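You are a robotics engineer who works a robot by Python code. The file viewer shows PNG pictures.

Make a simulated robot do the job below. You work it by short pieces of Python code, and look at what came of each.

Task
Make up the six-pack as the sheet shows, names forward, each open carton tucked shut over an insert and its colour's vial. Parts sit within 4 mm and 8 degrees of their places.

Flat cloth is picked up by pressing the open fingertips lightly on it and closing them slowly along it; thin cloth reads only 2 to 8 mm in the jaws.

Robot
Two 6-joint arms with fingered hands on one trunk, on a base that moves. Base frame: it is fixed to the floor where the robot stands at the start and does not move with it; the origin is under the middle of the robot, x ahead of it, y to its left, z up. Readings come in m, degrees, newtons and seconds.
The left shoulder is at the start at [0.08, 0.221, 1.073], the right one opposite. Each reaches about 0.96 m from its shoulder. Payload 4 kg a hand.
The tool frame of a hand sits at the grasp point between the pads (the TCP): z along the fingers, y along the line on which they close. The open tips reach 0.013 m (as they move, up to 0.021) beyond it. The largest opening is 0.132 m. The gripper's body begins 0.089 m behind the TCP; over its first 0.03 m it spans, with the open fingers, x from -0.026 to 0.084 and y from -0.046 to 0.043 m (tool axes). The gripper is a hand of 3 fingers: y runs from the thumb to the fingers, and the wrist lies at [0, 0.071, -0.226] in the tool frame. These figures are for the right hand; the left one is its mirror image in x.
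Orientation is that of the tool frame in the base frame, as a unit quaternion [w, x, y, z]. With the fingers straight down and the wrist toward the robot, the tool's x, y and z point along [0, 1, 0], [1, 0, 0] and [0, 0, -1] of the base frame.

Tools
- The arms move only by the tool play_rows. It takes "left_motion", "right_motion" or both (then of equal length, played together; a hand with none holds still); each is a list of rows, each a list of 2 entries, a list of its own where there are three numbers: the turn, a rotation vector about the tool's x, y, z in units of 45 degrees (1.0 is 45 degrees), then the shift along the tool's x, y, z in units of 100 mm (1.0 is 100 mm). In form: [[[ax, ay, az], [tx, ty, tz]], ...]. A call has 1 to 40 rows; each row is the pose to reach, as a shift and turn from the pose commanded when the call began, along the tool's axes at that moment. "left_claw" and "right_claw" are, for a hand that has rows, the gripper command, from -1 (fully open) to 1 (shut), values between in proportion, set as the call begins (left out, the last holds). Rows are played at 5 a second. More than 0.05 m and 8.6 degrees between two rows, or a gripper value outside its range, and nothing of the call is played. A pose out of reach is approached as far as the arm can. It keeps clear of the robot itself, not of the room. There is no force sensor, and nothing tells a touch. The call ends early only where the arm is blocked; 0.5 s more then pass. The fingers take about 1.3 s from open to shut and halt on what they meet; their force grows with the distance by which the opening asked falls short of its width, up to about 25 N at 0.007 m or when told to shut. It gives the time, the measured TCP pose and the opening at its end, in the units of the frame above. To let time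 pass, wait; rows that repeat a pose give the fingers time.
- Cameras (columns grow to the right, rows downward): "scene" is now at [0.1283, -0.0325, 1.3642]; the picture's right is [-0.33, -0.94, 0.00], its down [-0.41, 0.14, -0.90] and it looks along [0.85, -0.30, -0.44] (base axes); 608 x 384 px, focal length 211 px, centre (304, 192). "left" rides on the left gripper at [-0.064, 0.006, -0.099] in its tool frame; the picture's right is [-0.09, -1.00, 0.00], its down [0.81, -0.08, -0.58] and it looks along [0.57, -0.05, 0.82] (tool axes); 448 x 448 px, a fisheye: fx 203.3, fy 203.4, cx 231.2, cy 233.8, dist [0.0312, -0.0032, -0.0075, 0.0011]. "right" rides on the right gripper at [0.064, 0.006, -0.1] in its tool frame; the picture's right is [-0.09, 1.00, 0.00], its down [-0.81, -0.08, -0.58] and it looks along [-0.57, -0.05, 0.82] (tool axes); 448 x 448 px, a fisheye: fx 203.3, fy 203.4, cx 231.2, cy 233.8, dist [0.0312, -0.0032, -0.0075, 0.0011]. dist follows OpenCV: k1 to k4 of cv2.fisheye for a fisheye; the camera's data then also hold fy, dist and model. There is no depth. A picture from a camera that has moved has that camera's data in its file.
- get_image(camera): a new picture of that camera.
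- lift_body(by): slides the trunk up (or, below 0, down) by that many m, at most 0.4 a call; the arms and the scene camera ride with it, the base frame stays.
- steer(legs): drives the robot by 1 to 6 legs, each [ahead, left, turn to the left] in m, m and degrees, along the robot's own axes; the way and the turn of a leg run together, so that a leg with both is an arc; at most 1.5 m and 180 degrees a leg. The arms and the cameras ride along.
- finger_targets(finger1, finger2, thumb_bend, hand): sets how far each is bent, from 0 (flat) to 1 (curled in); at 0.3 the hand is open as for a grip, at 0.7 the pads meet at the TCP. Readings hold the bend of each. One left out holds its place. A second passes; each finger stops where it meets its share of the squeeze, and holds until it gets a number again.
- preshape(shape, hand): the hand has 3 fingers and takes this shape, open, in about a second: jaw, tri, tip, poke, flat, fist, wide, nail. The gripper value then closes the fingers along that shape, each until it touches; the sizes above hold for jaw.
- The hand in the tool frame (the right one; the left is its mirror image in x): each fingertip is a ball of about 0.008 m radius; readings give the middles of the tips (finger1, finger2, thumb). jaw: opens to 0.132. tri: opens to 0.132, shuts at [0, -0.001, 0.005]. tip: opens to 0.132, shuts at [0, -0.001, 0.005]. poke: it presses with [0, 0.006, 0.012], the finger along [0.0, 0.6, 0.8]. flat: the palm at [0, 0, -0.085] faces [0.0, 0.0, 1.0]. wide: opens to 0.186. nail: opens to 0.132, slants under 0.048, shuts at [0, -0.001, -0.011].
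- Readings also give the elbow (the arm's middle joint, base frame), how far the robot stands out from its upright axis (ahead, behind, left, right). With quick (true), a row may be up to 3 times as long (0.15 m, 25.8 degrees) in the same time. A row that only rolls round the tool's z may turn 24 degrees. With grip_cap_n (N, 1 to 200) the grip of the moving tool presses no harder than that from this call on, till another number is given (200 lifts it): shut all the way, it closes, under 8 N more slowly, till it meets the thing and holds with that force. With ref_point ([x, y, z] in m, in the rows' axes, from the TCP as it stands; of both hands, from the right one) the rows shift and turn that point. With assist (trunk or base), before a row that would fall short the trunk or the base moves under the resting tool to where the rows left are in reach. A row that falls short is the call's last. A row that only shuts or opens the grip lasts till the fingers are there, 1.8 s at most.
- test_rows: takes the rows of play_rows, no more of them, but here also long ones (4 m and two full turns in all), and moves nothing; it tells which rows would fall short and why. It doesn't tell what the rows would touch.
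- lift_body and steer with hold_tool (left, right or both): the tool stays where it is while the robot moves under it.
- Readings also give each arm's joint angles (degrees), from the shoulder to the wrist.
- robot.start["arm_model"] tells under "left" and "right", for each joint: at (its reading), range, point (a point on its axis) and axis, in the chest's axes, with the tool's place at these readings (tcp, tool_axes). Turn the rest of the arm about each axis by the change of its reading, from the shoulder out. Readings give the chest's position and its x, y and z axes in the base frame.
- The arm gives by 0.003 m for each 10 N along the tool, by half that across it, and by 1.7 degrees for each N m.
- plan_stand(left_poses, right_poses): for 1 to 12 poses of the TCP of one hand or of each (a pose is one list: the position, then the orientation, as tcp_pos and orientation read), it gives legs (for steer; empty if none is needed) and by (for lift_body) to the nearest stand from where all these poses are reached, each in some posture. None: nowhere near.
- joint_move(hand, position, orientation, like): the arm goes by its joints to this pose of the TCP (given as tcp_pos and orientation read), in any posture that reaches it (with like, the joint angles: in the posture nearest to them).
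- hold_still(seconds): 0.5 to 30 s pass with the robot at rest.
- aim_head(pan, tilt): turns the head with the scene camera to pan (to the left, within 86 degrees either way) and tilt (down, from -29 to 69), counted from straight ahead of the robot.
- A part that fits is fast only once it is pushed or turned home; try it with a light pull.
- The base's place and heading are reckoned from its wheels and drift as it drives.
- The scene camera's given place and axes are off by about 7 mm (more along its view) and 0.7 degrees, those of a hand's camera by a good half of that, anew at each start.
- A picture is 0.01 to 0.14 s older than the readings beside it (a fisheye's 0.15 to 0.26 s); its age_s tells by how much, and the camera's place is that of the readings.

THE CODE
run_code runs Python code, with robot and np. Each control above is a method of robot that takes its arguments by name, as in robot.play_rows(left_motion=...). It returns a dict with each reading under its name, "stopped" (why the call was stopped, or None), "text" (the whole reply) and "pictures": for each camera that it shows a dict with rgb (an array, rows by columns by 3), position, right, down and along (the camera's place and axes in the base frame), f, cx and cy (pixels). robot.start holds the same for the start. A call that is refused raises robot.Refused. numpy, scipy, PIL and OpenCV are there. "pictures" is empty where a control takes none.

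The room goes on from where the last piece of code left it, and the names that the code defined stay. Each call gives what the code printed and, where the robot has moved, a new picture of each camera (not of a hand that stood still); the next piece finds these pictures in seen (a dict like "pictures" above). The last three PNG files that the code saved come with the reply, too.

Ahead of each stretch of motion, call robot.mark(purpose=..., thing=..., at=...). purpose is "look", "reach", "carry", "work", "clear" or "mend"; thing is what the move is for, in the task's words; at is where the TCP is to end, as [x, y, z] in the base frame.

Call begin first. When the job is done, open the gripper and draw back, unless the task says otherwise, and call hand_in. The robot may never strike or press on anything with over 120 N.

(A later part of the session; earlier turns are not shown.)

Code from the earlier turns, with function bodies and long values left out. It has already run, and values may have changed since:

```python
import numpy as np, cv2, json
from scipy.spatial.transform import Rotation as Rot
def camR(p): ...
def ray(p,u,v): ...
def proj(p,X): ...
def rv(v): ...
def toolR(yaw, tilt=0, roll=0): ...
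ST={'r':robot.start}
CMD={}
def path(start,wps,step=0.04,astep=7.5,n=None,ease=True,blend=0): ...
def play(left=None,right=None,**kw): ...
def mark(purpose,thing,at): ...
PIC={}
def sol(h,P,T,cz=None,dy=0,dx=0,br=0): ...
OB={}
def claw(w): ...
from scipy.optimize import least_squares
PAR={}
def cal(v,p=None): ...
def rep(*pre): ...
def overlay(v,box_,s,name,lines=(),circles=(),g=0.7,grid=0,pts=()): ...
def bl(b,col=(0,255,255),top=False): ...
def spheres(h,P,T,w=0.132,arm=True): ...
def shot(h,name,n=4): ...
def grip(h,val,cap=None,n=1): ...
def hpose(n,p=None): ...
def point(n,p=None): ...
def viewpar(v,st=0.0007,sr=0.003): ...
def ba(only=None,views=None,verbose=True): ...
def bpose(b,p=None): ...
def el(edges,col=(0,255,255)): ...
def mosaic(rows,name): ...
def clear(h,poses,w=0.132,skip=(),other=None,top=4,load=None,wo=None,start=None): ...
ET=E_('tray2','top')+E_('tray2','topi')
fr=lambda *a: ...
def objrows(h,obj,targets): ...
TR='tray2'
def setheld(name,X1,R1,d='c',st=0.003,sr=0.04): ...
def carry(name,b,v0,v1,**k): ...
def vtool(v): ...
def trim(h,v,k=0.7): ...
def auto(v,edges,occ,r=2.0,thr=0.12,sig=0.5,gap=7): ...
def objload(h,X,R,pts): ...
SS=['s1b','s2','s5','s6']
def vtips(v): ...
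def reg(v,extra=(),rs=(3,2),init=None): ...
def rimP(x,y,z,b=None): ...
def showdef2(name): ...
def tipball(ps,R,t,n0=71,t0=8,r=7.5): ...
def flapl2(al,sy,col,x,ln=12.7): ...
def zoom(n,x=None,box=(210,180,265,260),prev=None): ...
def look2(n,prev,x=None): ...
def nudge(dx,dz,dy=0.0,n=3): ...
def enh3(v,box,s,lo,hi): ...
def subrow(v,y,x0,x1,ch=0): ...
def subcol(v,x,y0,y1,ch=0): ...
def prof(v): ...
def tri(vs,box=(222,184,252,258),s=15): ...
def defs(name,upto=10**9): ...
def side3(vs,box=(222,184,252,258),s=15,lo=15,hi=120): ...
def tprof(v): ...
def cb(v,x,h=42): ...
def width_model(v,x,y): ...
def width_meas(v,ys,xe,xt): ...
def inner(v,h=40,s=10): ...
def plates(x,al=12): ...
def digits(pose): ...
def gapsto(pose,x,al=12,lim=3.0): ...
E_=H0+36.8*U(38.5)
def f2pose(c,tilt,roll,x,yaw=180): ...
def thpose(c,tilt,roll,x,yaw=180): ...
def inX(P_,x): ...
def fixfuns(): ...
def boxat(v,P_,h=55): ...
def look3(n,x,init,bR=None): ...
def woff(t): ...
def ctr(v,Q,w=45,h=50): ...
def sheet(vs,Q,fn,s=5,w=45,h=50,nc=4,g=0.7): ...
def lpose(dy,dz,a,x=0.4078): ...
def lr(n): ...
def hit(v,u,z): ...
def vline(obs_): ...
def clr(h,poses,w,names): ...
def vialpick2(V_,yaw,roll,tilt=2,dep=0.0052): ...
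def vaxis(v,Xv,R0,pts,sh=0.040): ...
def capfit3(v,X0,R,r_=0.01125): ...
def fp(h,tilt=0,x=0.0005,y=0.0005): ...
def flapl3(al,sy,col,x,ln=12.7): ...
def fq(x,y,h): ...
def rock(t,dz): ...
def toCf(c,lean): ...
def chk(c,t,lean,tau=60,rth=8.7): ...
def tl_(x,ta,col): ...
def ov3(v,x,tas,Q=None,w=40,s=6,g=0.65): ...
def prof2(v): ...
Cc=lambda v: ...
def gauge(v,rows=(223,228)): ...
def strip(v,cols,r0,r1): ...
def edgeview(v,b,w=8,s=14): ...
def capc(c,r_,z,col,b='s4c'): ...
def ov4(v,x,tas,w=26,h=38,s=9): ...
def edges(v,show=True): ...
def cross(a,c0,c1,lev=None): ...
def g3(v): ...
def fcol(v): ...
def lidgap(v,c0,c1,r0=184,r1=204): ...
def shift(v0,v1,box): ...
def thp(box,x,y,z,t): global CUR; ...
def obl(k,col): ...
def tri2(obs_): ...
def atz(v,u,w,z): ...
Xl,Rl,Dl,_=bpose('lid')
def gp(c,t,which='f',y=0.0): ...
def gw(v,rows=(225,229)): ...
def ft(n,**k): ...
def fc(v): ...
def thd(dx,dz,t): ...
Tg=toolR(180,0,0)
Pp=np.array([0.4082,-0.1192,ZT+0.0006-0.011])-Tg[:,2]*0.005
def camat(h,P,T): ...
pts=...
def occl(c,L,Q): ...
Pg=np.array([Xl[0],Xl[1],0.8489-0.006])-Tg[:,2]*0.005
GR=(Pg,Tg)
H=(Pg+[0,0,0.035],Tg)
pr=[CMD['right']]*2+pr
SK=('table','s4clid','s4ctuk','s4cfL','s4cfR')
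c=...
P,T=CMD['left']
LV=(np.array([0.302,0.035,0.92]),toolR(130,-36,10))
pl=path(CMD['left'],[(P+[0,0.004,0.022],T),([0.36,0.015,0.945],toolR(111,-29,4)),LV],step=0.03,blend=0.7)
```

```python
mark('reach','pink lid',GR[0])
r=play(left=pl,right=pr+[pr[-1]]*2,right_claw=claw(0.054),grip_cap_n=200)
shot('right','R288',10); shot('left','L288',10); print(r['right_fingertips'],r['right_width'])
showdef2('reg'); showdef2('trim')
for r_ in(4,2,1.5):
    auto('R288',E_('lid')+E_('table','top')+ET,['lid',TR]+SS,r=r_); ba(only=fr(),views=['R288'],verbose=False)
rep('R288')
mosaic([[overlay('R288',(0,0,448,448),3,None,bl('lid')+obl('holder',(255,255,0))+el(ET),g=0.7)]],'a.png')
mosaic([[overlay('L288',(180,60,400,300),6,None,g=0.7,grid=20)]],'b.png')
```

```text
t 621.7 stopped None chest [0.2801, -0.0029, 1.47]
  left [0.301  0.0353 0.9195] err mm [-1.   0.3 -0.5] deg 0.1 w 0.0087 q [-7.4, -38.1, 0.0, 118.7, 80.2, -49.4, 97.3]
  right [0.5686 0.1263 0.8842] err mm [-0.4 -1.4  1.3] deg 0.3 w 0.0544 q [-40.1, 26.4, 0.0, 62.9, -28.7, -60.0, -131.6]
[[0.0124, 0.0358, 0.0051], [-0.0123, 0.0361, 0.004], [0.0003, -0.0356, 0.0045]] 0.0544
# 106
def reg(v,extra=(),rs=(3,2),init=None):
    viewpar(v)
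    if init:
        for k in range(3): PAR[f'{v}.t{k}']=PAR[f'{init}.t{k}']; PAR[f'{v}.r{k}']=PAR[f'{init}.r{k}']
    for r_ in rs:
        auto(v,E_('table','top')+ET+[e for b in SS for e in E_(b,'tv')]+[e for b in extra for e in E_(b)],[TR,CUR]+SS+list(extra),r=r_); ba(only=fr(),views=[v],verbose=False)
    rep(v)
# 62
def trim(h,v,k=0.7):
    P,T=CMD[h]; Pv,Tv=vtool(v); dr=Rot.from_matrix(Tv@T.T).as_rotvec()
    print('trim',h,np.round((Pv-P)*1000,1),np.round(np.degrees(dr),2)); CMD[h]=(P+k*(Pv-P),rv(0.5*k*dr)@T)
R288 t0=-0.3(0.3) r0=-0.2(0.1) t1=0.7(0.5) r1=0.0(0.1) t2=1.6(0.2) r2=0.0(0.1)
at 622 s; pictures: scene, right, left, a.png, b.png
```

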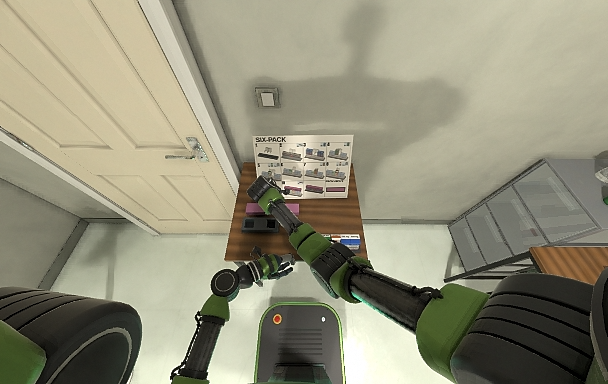

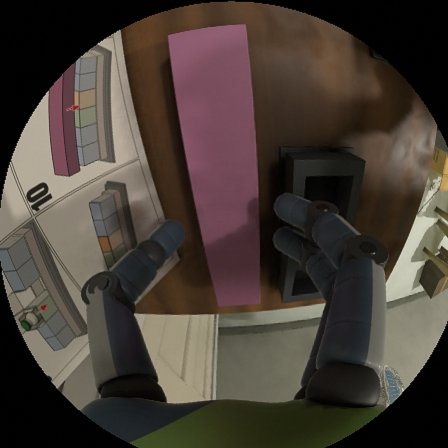

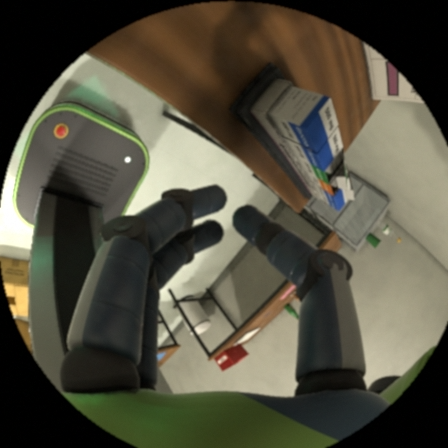

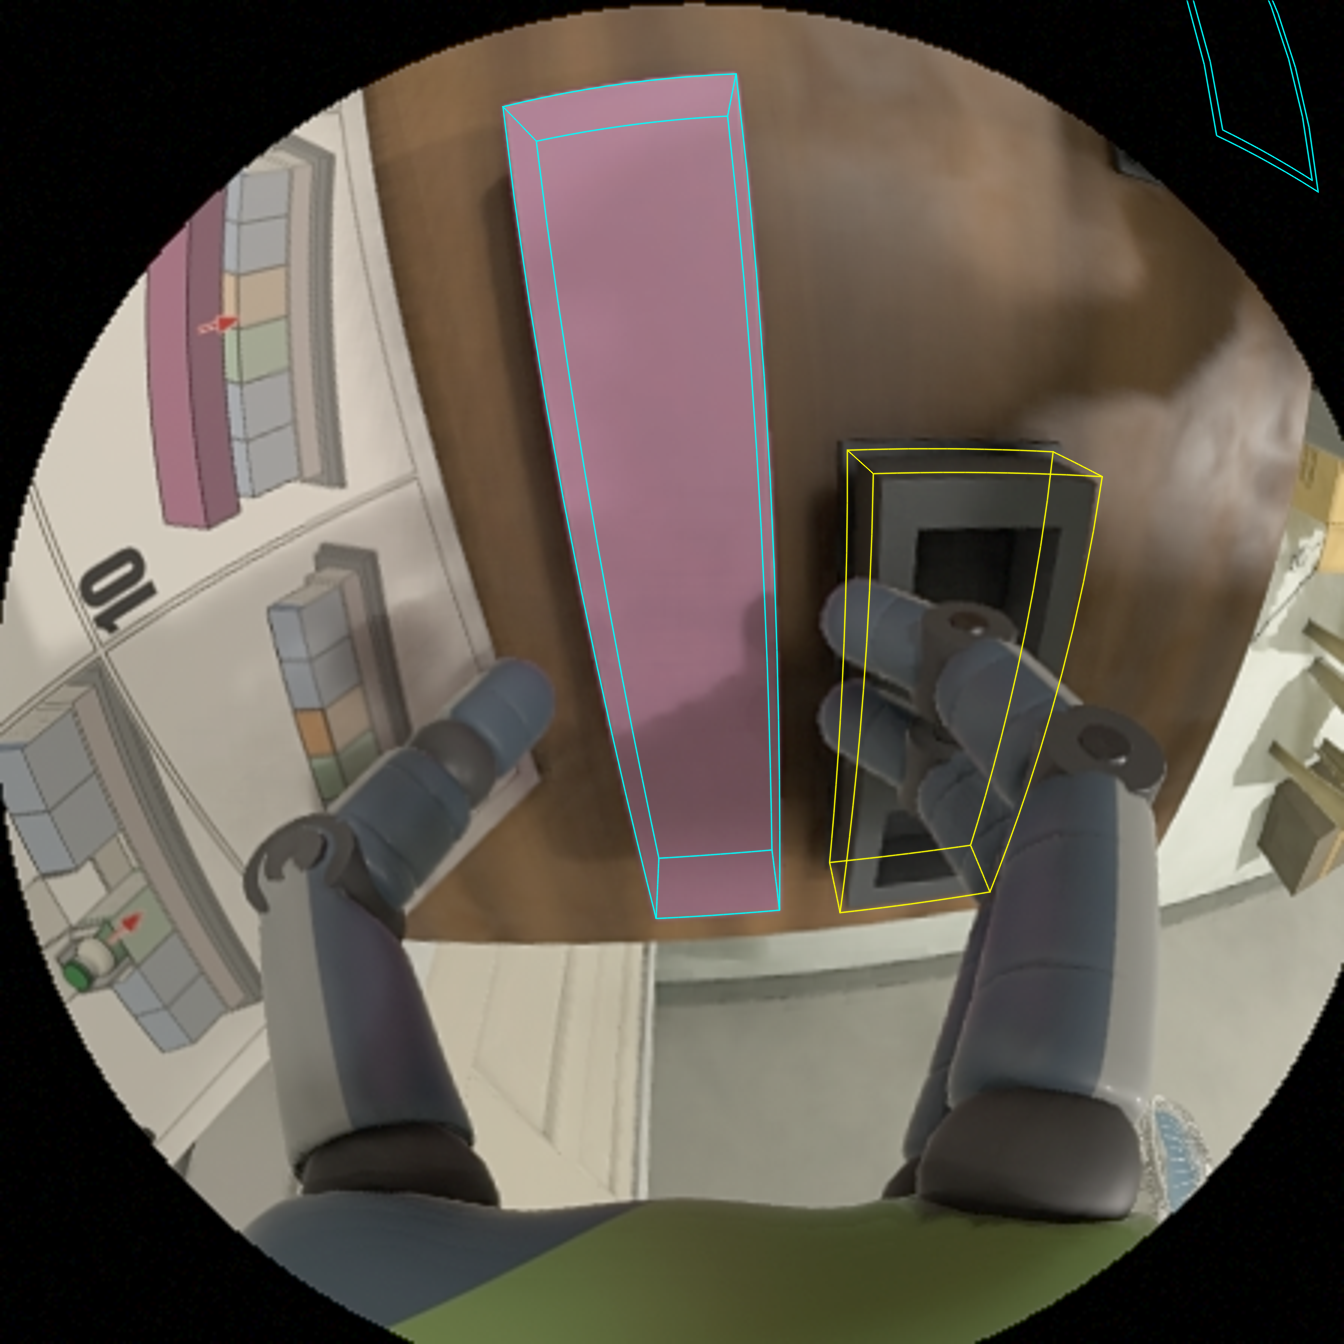

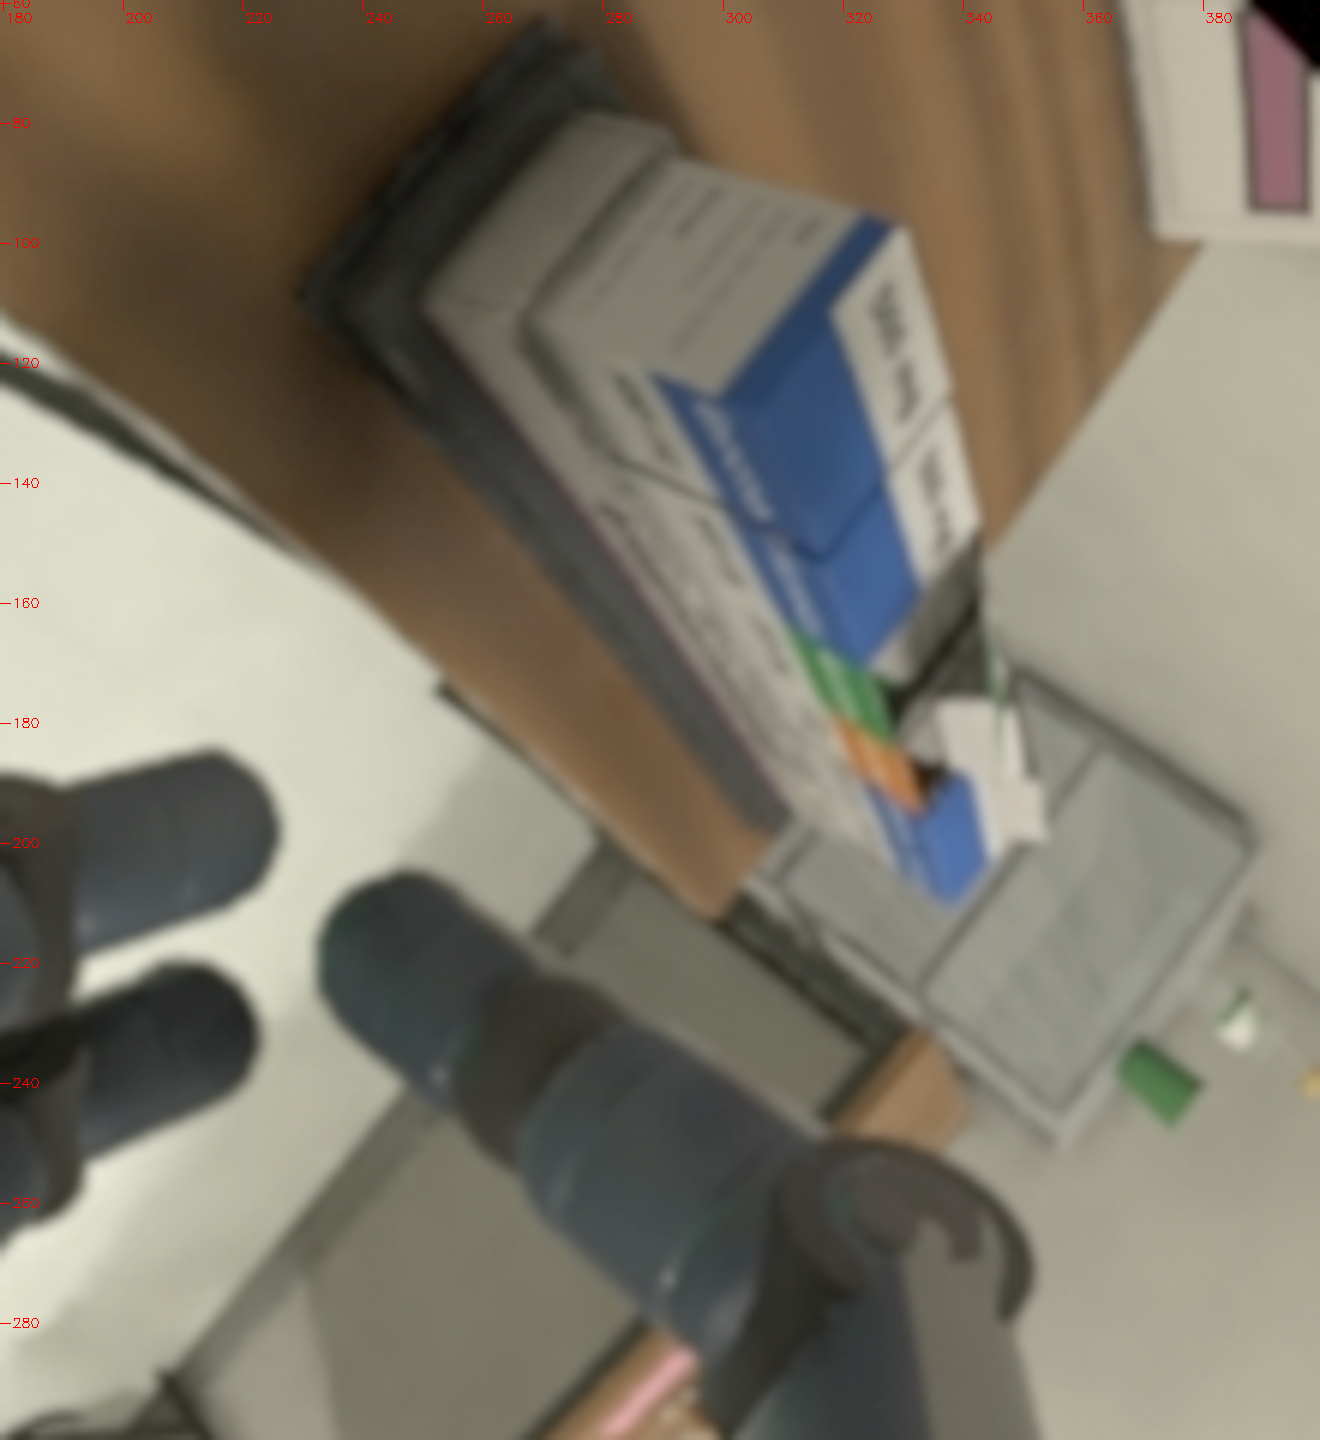

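```python
print(np.round(vtips('R288'),4))
trim('right','R288',0.8)
p=path(CMD['right'],[GR],step=0.02); clear('right',p,w=0.054,skip=SK,top=4)
r=play(right=p)
r=grip('right',1,8); r=robot.hold_still(seconds=0.5); ST['r']=r
shot('right','R289',10); print(r['right_fingertips'],r['right_width'])
viewpar('R289')
for k in range(3): PAR[f'R289.t{k}']=PAR[f'R288.t{k}']; PAR[f'R289.r{k}']=PAR[f'R288.r{k}']
for r_ in(4,2,1.5):
    auto('R289',E_('lid')+E_('table','top'),['lid',TR]+SS,r=r_); ba(only=fr(),views=['R289'],verbose=False)
rep('R289'); print(np.round(vtips('R289'),4))
mosaic([[overlay('R289',(0,0,448,448),3,None,bl('lid')+obl('holder',(255,255,0)),g=0.7)]],'a.png')
```

```text
[[0.5323 0.1151 0.8774]
 [0.5321 0.1398 0.8785]
 [0.6038 0.1268 0.878 ]]
trim right [-0.8 -0.5 -0.4] [ 0.13 -0.04 -0.29]
right rows 3 step 0.017 0.1 margin 41 dq 4 | holder -1mm r2 f; lid 4mm r2 th; sheet 16mm r2 th; OTHER 62mm r2 fore/palm
t 622.7 stopped None chest [0.2801, -0.0029, 1.4701]
  right [0.5698 0.1263 0.8493] err mm [ 0.8 -1.5  1.4] deg 0.3 w 0.0544 q [-39.9, 28.0, 0.0, 54.3, -30.8, -53.9, -127.8]
t 624.0 stopped None chest [0.2801, -0.0029, 1.47]
  right [0.5699 0.1256 0.8493] err mm [ 1.  -2.2  1.4] deg 0.3 w 0.0423 q [-39.9, 28.0, 0.0, 54.3, -30.9, -53.8, -127.7]
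  tips [[0.012, 0.0286, 0.0053], [-0.0124, 0.0287, 0.0047], [0.0, -0.0287, 0.0038]] [0.57, 0.57, 0.57]
[[0.012, 0.0286, 0.0053], [-0.0124, 0.0287, 0.0047], [0.0, -0.0287, 0.0038]] 0.0423
R289 t0=1.2(0.2) r0=-0.1(0.1) t1=-0.3(0.5) r1=0.2(0.1) t2=-0.2(0.5) r2=0.1(0.1)
[[0.5412 0.1146 0.8408]
 [0.5412 0.139  0.8414]
 [0.5986 0.1264 0.8421]]
at 625 s; pictures: scene, right, a.png
```

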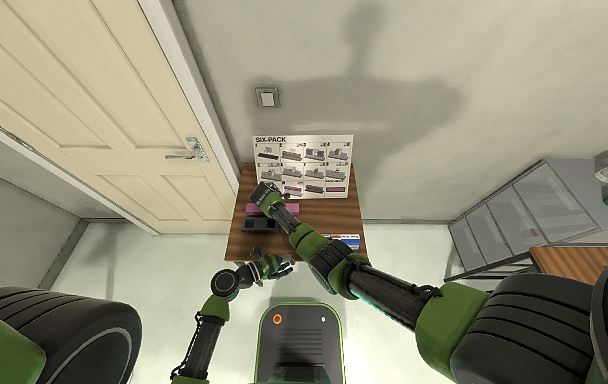

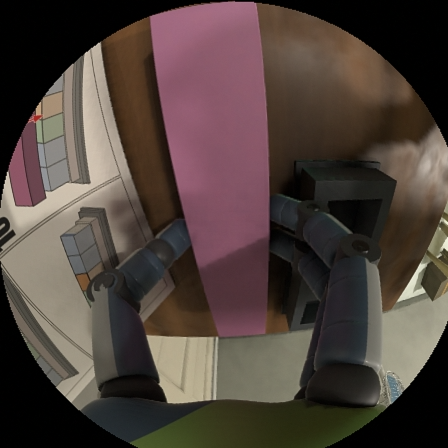

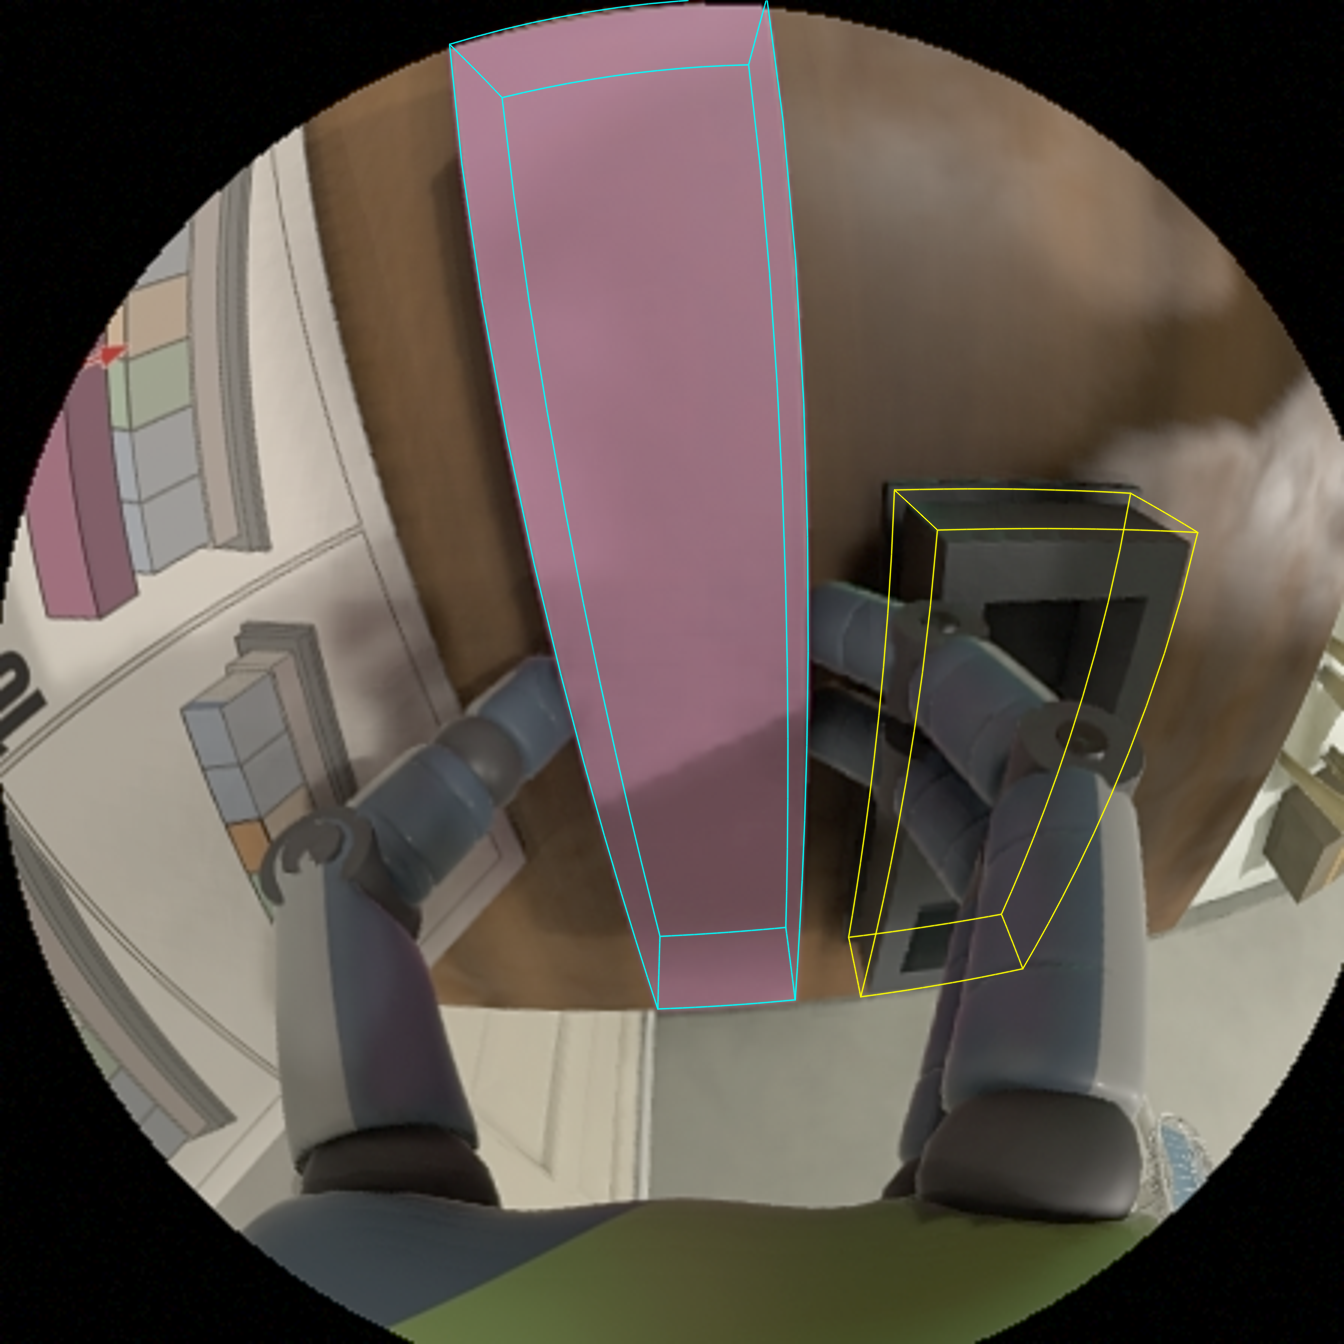

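```python
X0,R0=Xl.copy(),Rl.copy()
Pv,Tv=vtool('R289'); print(np.round((Pv-CMD['right'][0])*1000,1))
lp=[(sx*Dl[0]/2,y,z) for sx in(-1,1) for y in np.linspace(-Dl[1]/2,Dl[1]/2,13) for z in(0,Dl[2])]
LD=objload('right',X0,R0,lp)
RC=np.array([0.4082,-0.1192])
tg=[(X0+[0,0,0.02],R0),(X0+[-0.004,-0.006,0.05],R0),(np.array([0.52,0.02,0.915]),R0),(np.array([0.468,-0.10,0.929]),np.eye(3)),(np.array([RC[0]+0.046,RC[1],0.929]),np.eye(3))]
wp=objrows('right',(X0,R0),tg)
pr=path(CMD['right'],wp,step=0.03,blend=0.7)
clear('right',pr[2:],w=0.043,skip=SK+('lid',),other=[LV],wo=0.016,load=LD,top=7,start=pr[1])
print([np.round(q[0],3).tolist() for q in pr[:4]],len(pr))
```

```text
[ 0.9 -1.2 -1.9]
right rows 10 step 0.030 0.0 margin 10 dq 8 | olid 7mm r9 LOAD; glid 7mm r9 LOAD; s4c 34mm r9 LOAD; s5 34mm r9 LOAD; s3c 34mm r9 LOAD; s6 35mm r9 LOAD; s2 35mm r9 LOAD
[[0.568, 0.127, 0.866], [0.564, 0.12, 0.892], [0.555, 0.1, 0.908], [0.544, 0.074, 0.919]] 12
at 625 s; pictures: none, as the robot has not moved
```

```python
mark('carry','pink lid',Pp)
r=play(right=pr+[pr[-1]]*2)
shot('right','R290',12); shot('left','L290',12); print(r['right_fingertips'],r['right_width'])
reg('R290',rs=(3,2,1.5)); reg('L290',rs=(4,3,2,1.5))
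carry('hp1','lid','R289','R290'); print(hpose('hp1'))
L=bl('hp1')+[l for b in SS for l in bl(b,(255,255,0),top=True)]+el(ET)
mosaic([[overlay('R290',(100,0,400,400),4,None,L,g=0.7)]],'a.png')
mosaic([[overlay('L290',(220,60,420,260),7,None,L,g=0.7,grid=20)]],'b.png')
```

```text
t 628.1 stopped None chest [0.2787, -0.0044, 1.4717]
  right [ 0.456  -0.1212  0.9595] err mm [ 1.8 -2.   2.2] deg 0.3 w 0.0422 q [-18.7, -7.6, 0.0, 119.4, -12.6, -73.7, -161.7]
[[0.012, 0.0286, 0.0053], [-0.0124, 0.0287, 0.0047], [0.0, -0.0287, 0.0038]] 0.0422
R290 t0=-0.4(0.4) r0=0.1(0.1) t1=-0.8(0.4) r1=0.1(0.1) t2=-0.5(0.2) r2=0.0(0.1)
L290 t0=-0.9(0.3) r0=-0.1(0.1) t1=-0.8(0.4) r1=0.2(0.1) t2=0.5(0.4) r2=0.2(0.1)
(array([ 0.4549, -0.1206,  0.9336]), array([[ 1.    , -0.0007, -0.0042],
       [ 0.0007,  1.    ,  0.0018],
       [ 0.0042, -0.0018,  1.    ]]))
at 628 s; pictures: scene, right, a.png, b.png
```

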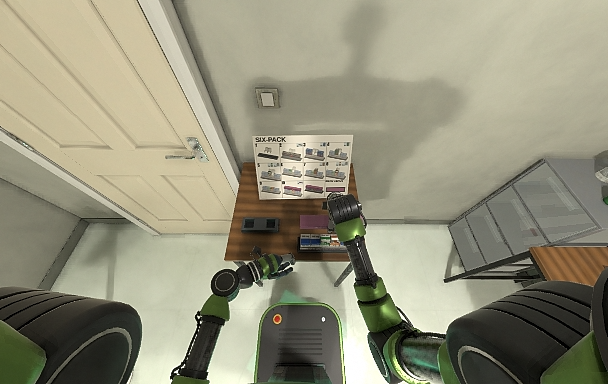

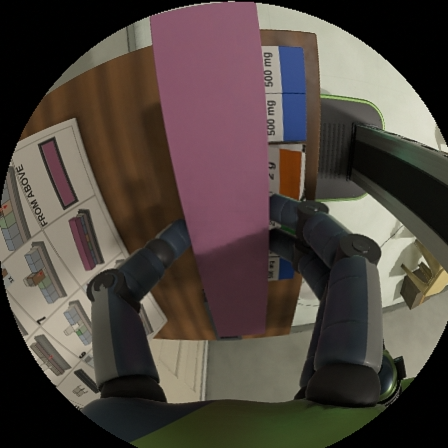

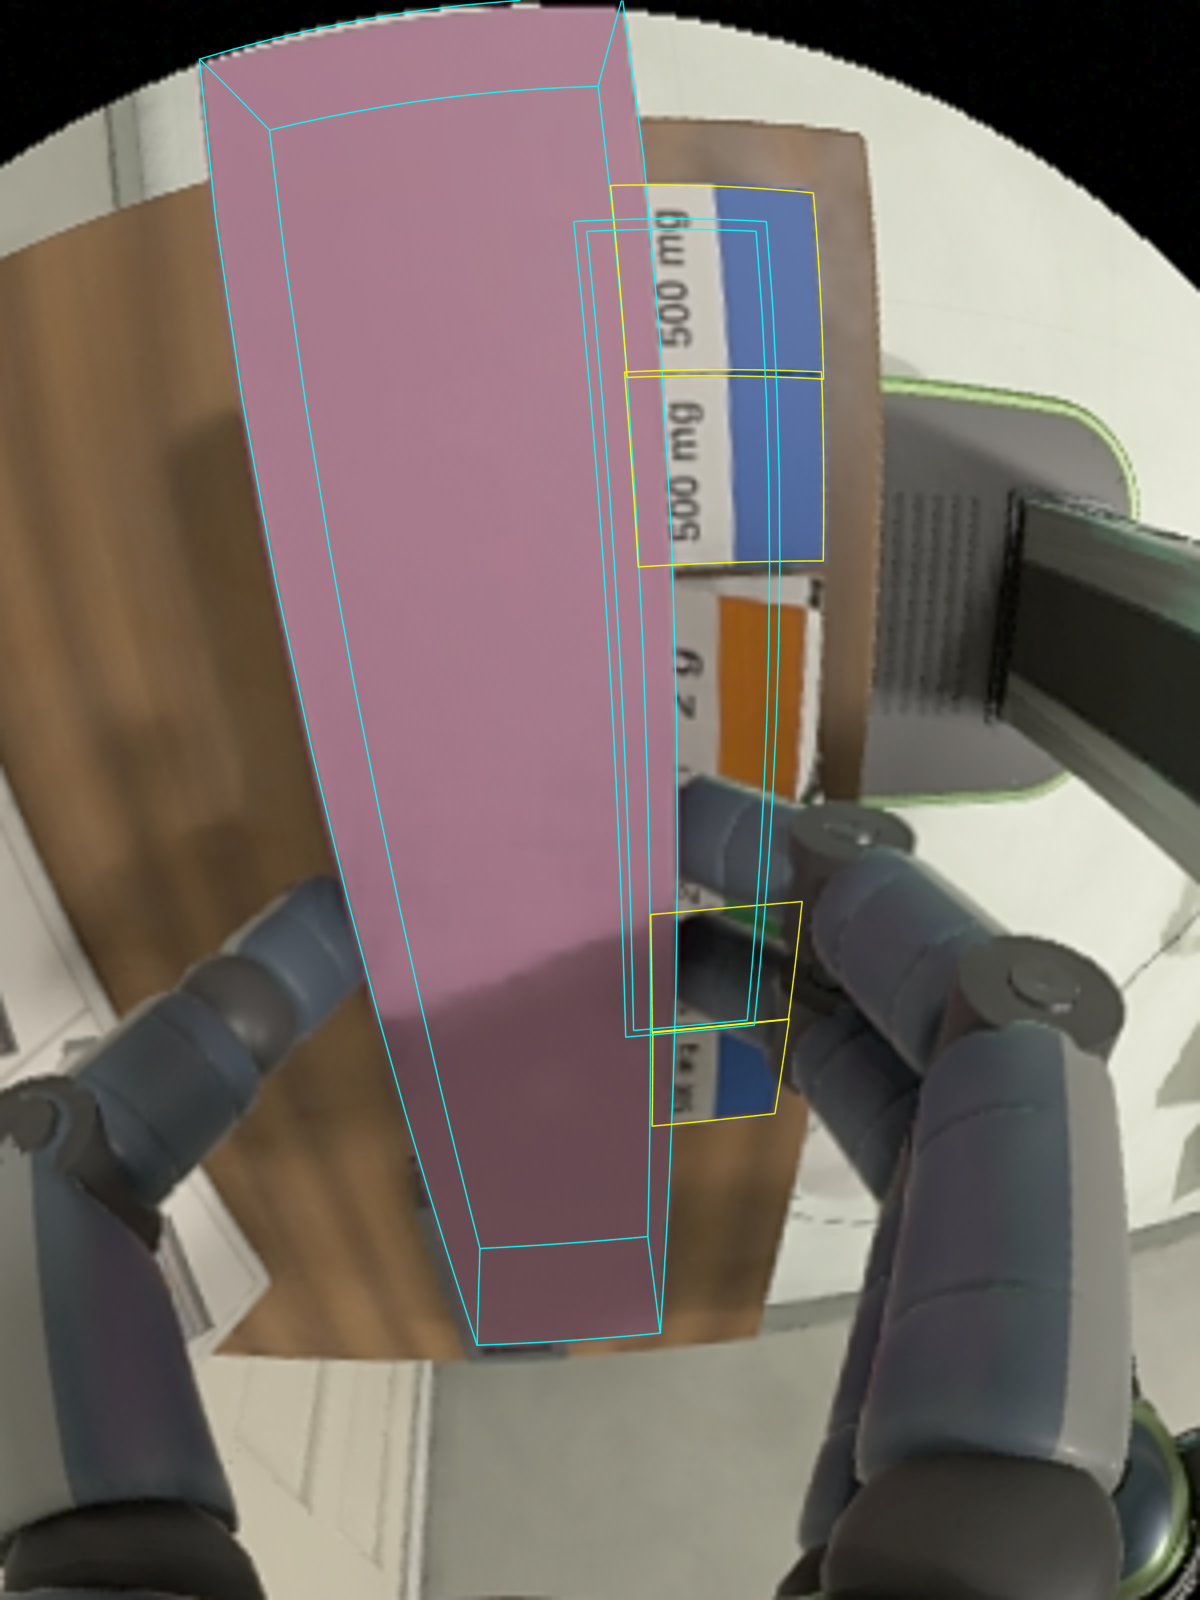

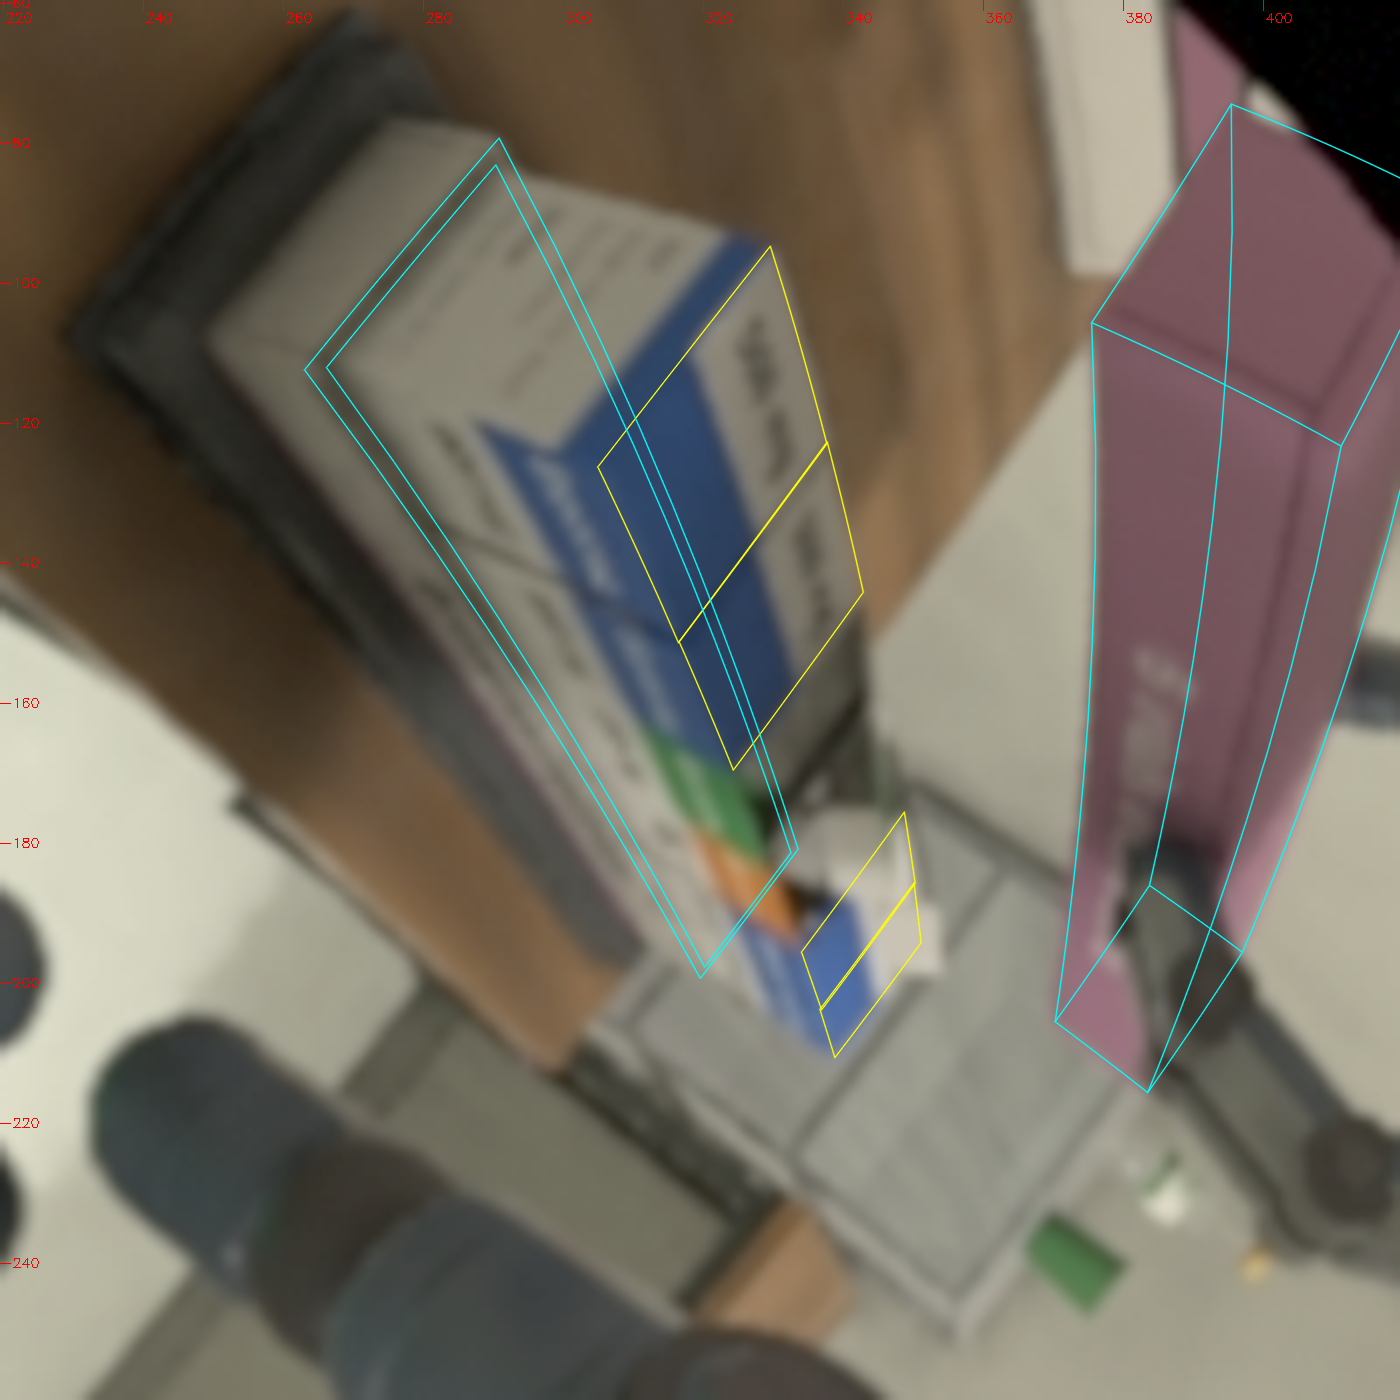

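```python
yl=point('s1b.FLT')[1],point('s1b.BLT')[1]; yr=point('s6.FRT')[1],point('s6.BRT')[1]; print(yl,yr,[np.round(bpose(b)[0],4) for b in('s1b','s2','s3c','s4c','s5','s6')])
RC=np.array([0.4084,(np.mean(yl)+np.mean(yr))/2]); print(RC,np.mean(yl)-np.mean(yr))
X,R=hpose('hp1'); I3=np.eye(3)
tg=[(np.array([RC[0]+0.018,RC[1],0.931]),I3),(np.array([RC[0]+0.002,RC[1],0.9285]),I3),(np.array([RC[0]+0.001,RC[1],0.917]),I3),(np.array([RC[0]+0.001,RC[1],0.903]),I3)]
p=objrows('right',(X,R),tg)
clear('right',p,w=0.043,skip=SK+('lid',),other=[LV],wo=0.016,top=4)
r=play(right=p+[p[-1]]*2)
shot('right','R291',12); shot('left','L291',12)
reg('L291',init='L290',rs=(2,1.5))
viewpar('R291')
for k in range(3): PAR[f'R291.t{k}']=PAR[f'R290.t{k}']; PAR[f'R291.r{k}']=PAR[f'R290.r{k}']
for r_ in(3,2,1.5):
    auto('R291',E_('table','top')+E_('nest'),['nest'],r=r_); ba(only=fr(),views=['R291'],verbose=False)
rep('R291')
carry('hp2','lid','R289','R291'); print(hpose('hp2')[0],np.degrees(Rot.from_matrix(hpose('hp2')[1]).as_rotvec()))
L=bl('hp2')+[l for b in SS for l in bl(b,(255,255,0),top=True)]
mosaic([[overlay('R291',(100,0,400,400),3,None,L+bl('nest',(0,255,0)),g=0.7)]],'a.png')
mosaic([[overlay('L291',(260,70,380,230),8,None,L,g=0.7,grid=20),overlay('L291',(260,70,380,230),8,None,g=0.7)]],'b.png')
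```

```text
(np.float64(-0.002276881904951171), np.float64(-0.0021870413702810704)) (np.float64(-0.2350314395642478), np.float64(-0.23517164657135306)) [array([ 0.4079, -0.0213,  0.8279]), array([ 0.4083, -0.0593,  0.8279]), array([ 0.4088, -0.0979,  0.8279]), array([ 0.4092, -0.1374,  0.8279]), array([ 0.4089, -0.1791,  0.8279]), array([ 0.4086, -0.216 ,  0.8279])]
[ 0.4084 -0.1187] 0.2328695814301843
right rows 4 step 0.029 0.3 margin 12 dq 2 | olid 2mm r3 th; glid 2mm r3 th; s4c 21mm r3 th; s3c 21mm r3 th
t 629.3 stopped None chest [0.2784, -0.0043, 1.4718]
  right [ 0.4103 -0.1192  0.9275] err mm [ 1.5 -1.9  0.8] deg 0.5 w 0.0423 q [-21.6, -15.1, 0.0, 120.4, -14.4, -68.5, -157.1]
L291 t0=-0.9(0.3) r0=-0.2(0.1) t1=-0.4(0.4) r1=0.2(0.1) t2=-1.0(0.4) r2=0.1(0.1)
R291 t0=-0.7(0.5) r0=0.0(0.1) t1=-0.5(0.6) r1=0.1(0.1) t2=-0.8(0.4) r2=0.2(0.1)
[ 0.4085 -0.1183  0.9006] [0.5078 0.4074 0.036 ]
at 629 s; pictures: scene, right, a.png, b.png
```

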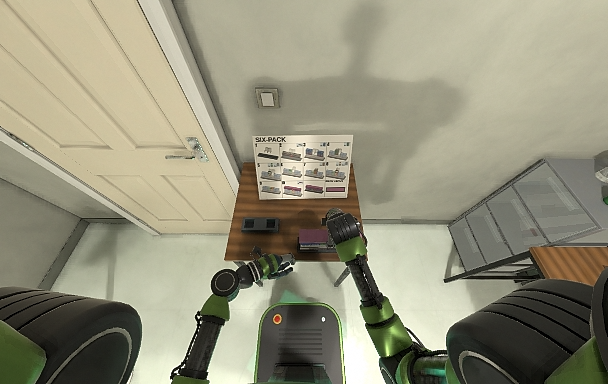

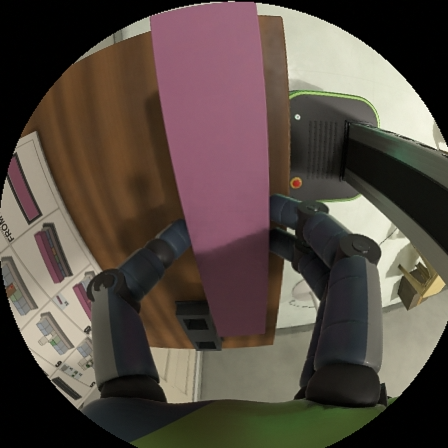

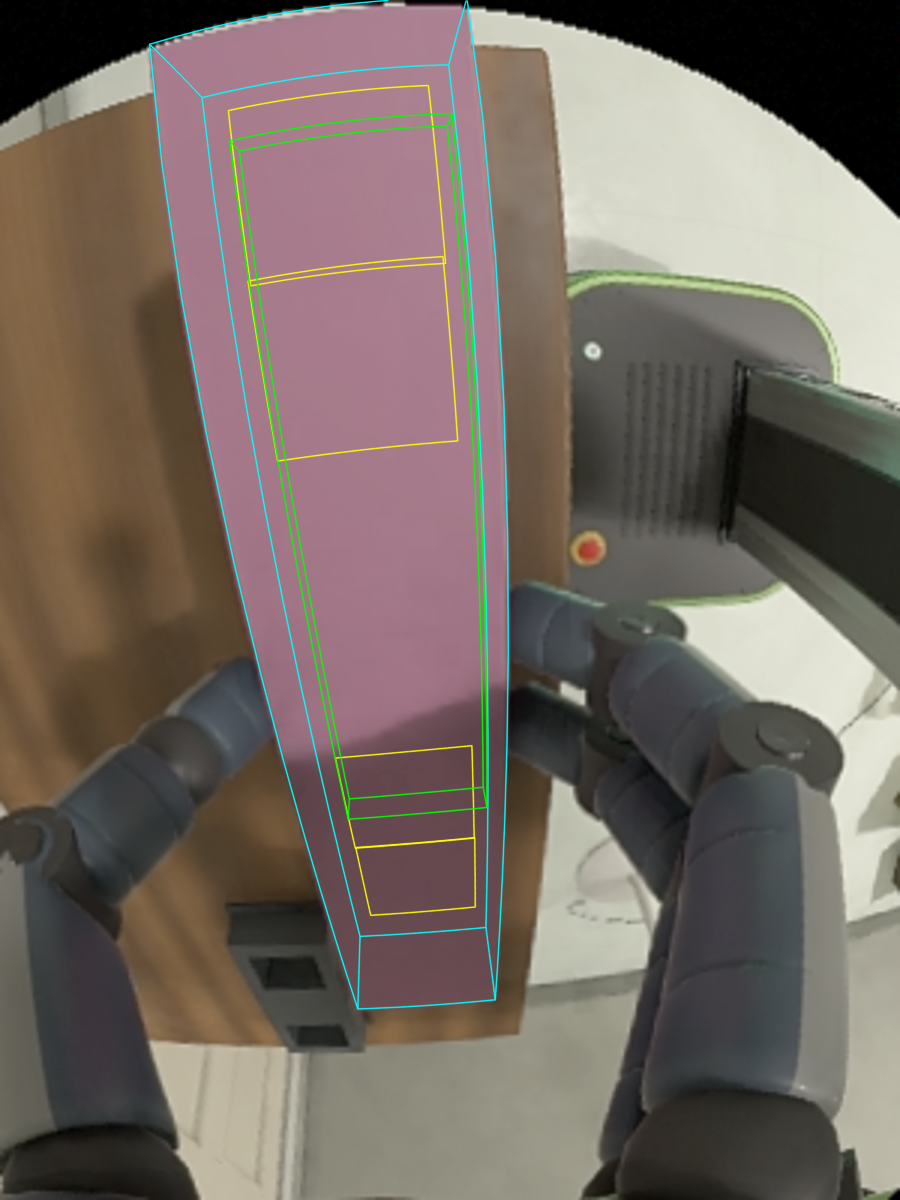

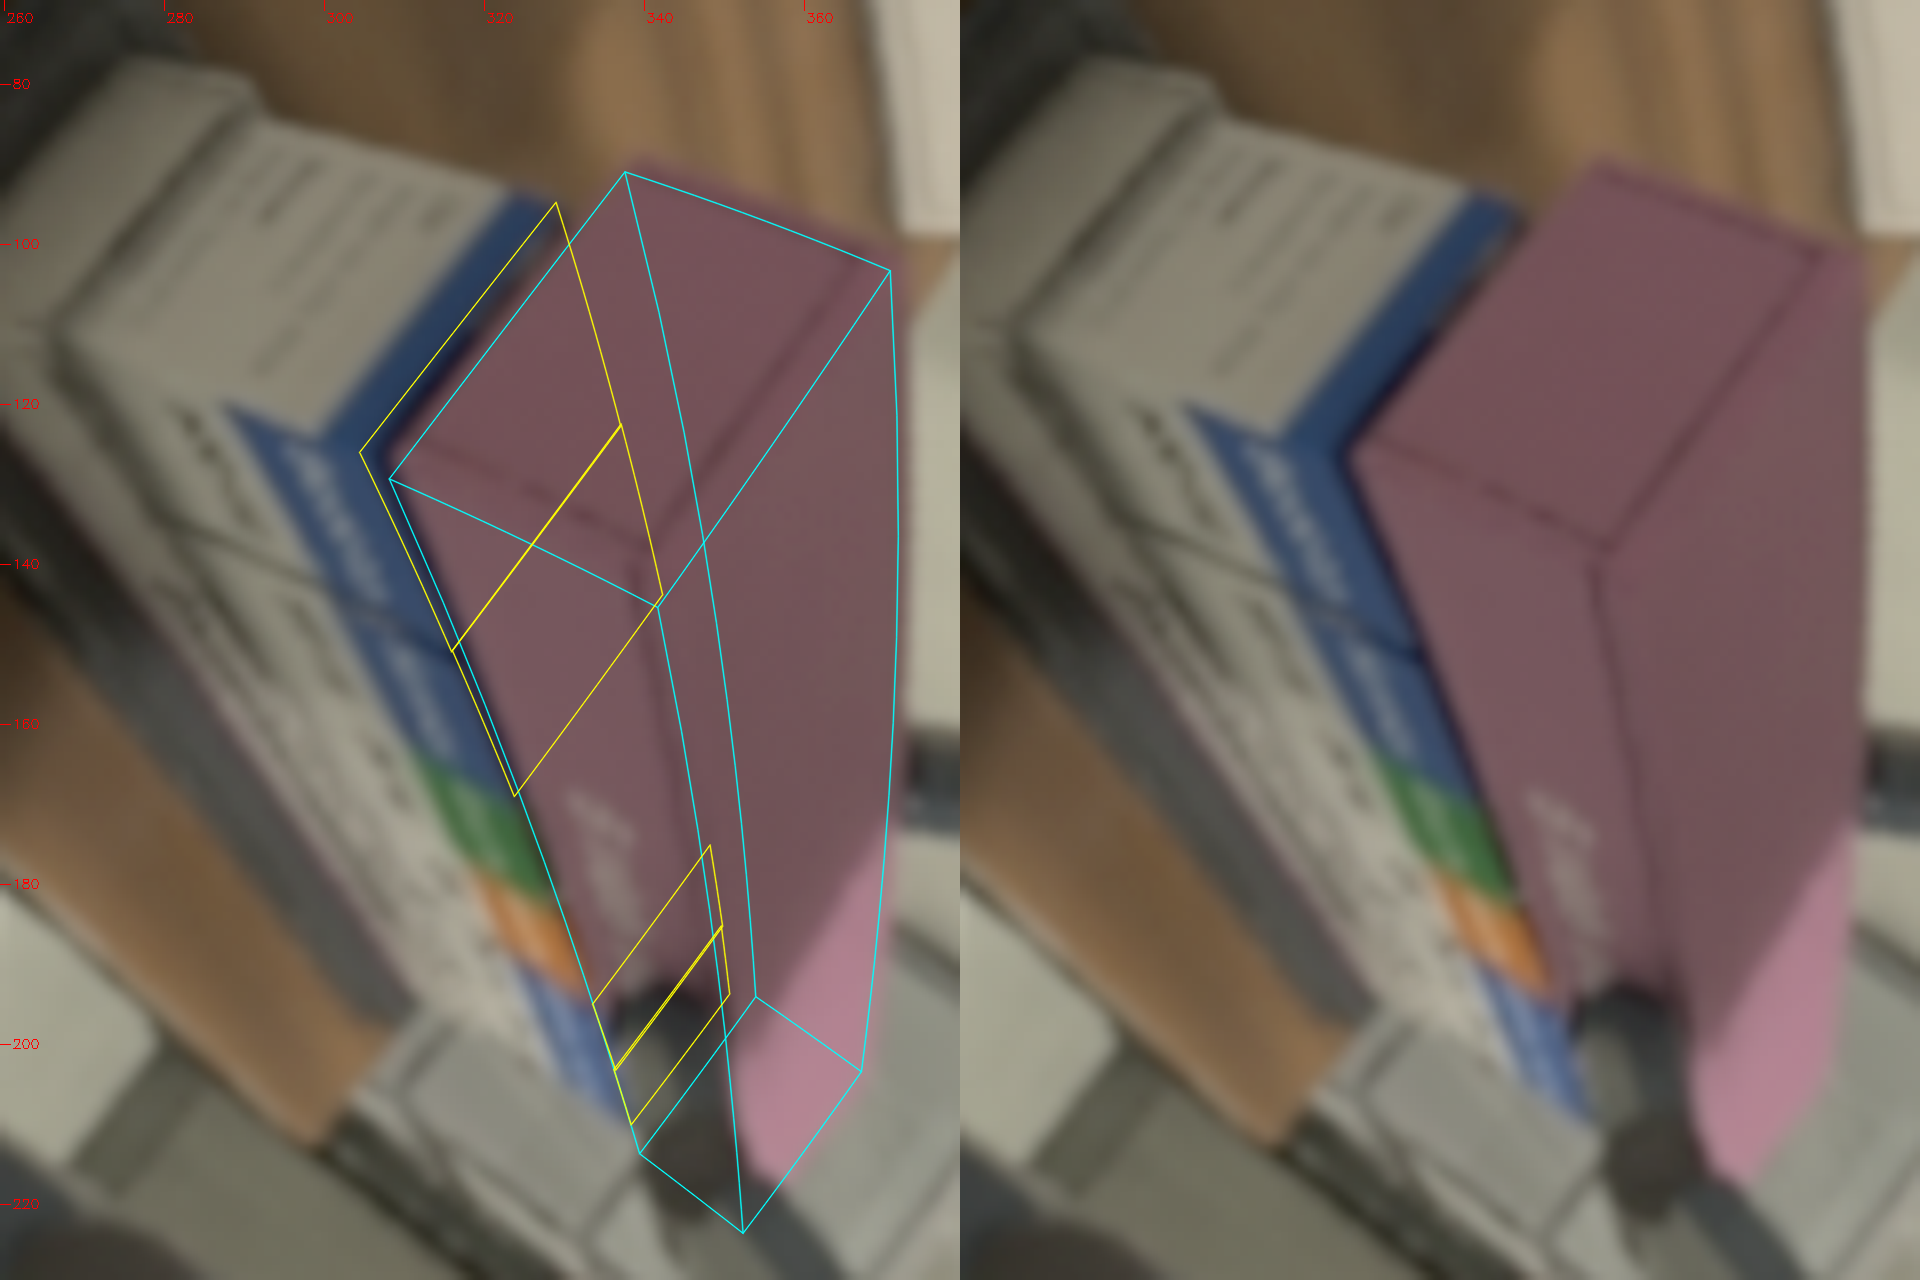

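```python
def fitpink(v,X,R,pts,free=(0,1,2),sg=0.003):
    p=cal(v); q=dict(PIC[v]); q['right'],q['down'],q['along']=np.eye(3)
    cs={a+b+c:np.array([sx*Dl[0]/2,sy*Dl[1]/2,z]) for a,sx in(('F',-1),('B',1)) for b,sy in(('L',1),('R',-1)) for c,z in(('B',0),('T',Dl[2]))}
    RY={k:np.array([ray(q,*u) for u in U_]) for k,U_ in pts.items()}
    def res(z):
        X_=X+z[:3]/1000; R_=rv(np.radians(z[3:]))@R; o=[]
        for k,r_ in RY.items():
            a,b=[X_+R_@cs[n] for n in k.split('-')]; N=np.cross(a-p['position'],b-p['position']); N/=np.linalg.norm(N); o.append(r_@(N@camR(p))*p['f']/0.5)
        return np.r_[np.concatenate(o),z[:3]/(np.array(sg)*1000),z[3:]/0.3]
    s=least_squares(res,np.zeros(6)); sd=np.sqrt(np.diag(np.linalg.inv(s.jac.T@s.jac))); print('d mm/deg',np.round(s.x,2),'sd',np.round(sd,2),'rms px %.2f'%(np.sqrt(np.mean(s.fun[:-6]**2))*0.5))
    return X+s.x[:3]/1000,rv(np.radians(s.x[3:]))@R
def snap(v,a,b,ch,n=8,r=3.5,t0=0.12,t1=0.88):
    # sub-pixel edge points between image points a,b on channel mix ch
    from scipy.ndimage import map_coordinates,gaussian_filter1d
    A=PIC[v]['rgb'].astype(float)@np.array(ch,float); a=np.array(a,float); b=np.array(b,float); d=(b-a)/np.linalg.norm(b-a); nn=np.array([-d[1],d[0]]); out=[]; s=np.arange(-r,r+0.01,0.1)
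    for t in np.linspace(t0,t1,n):
        c=a+(b-a)*t; pr_=np.mean([map_coordinates(A,[(c[1]+k*d[1]+s*nn[1]),(c[0]+k*d[0]+s*nn[0])],order=3) for k in(-1,0,1)],0)
        g=np.abs(np.gradient(gaussian_filter1d(pr_,4))); out.append(c+s[g.argmax()]*nn)
    return out
v='L291'; X,R=hpose('hp2'); ch=(1,-1,0)
pts={'FLB-BLB':snap(v,(307.5,127),(339,89),ch),'BLB-BLT':snap(v,(339,89),(373,101),ch),'FLB-FRB':snap(v,(307.5,127),(322,164),ch),'BLT-BRT':snap(v,(373,103),(373.3,150),ch)+snap(v,(373,150),(368.5,203),ch)}
X1,R1=fitpink(v,X,R,pts,sg=(0.003,0.0015,0.0015)); print(X1,np.degrees(Rot.from_matrix(R1).as_rotvec()))
setheld('hp2',X1,R1,'lid')
mosaic([[overlay('L291',(285,75,385,225),9,None,bl('hp2')+[l for b in SS for l in bl(b,(255,255,0),top=True)]+bl('s1b',(255,255,0)),g=0.7,grid=20)]],'b.png')
```

```text
d mm/deg [-0.91  5.19  2.27 -0.16 -0.39  0.02] sd [0.58 0.46 0.36 0.17 0.27 0.25] rms px 0.55
[ 0.4076 -0.1131  0.9029] [0.3428 0.0194 0.058 ]
at 629 s; pictures: b.png
```

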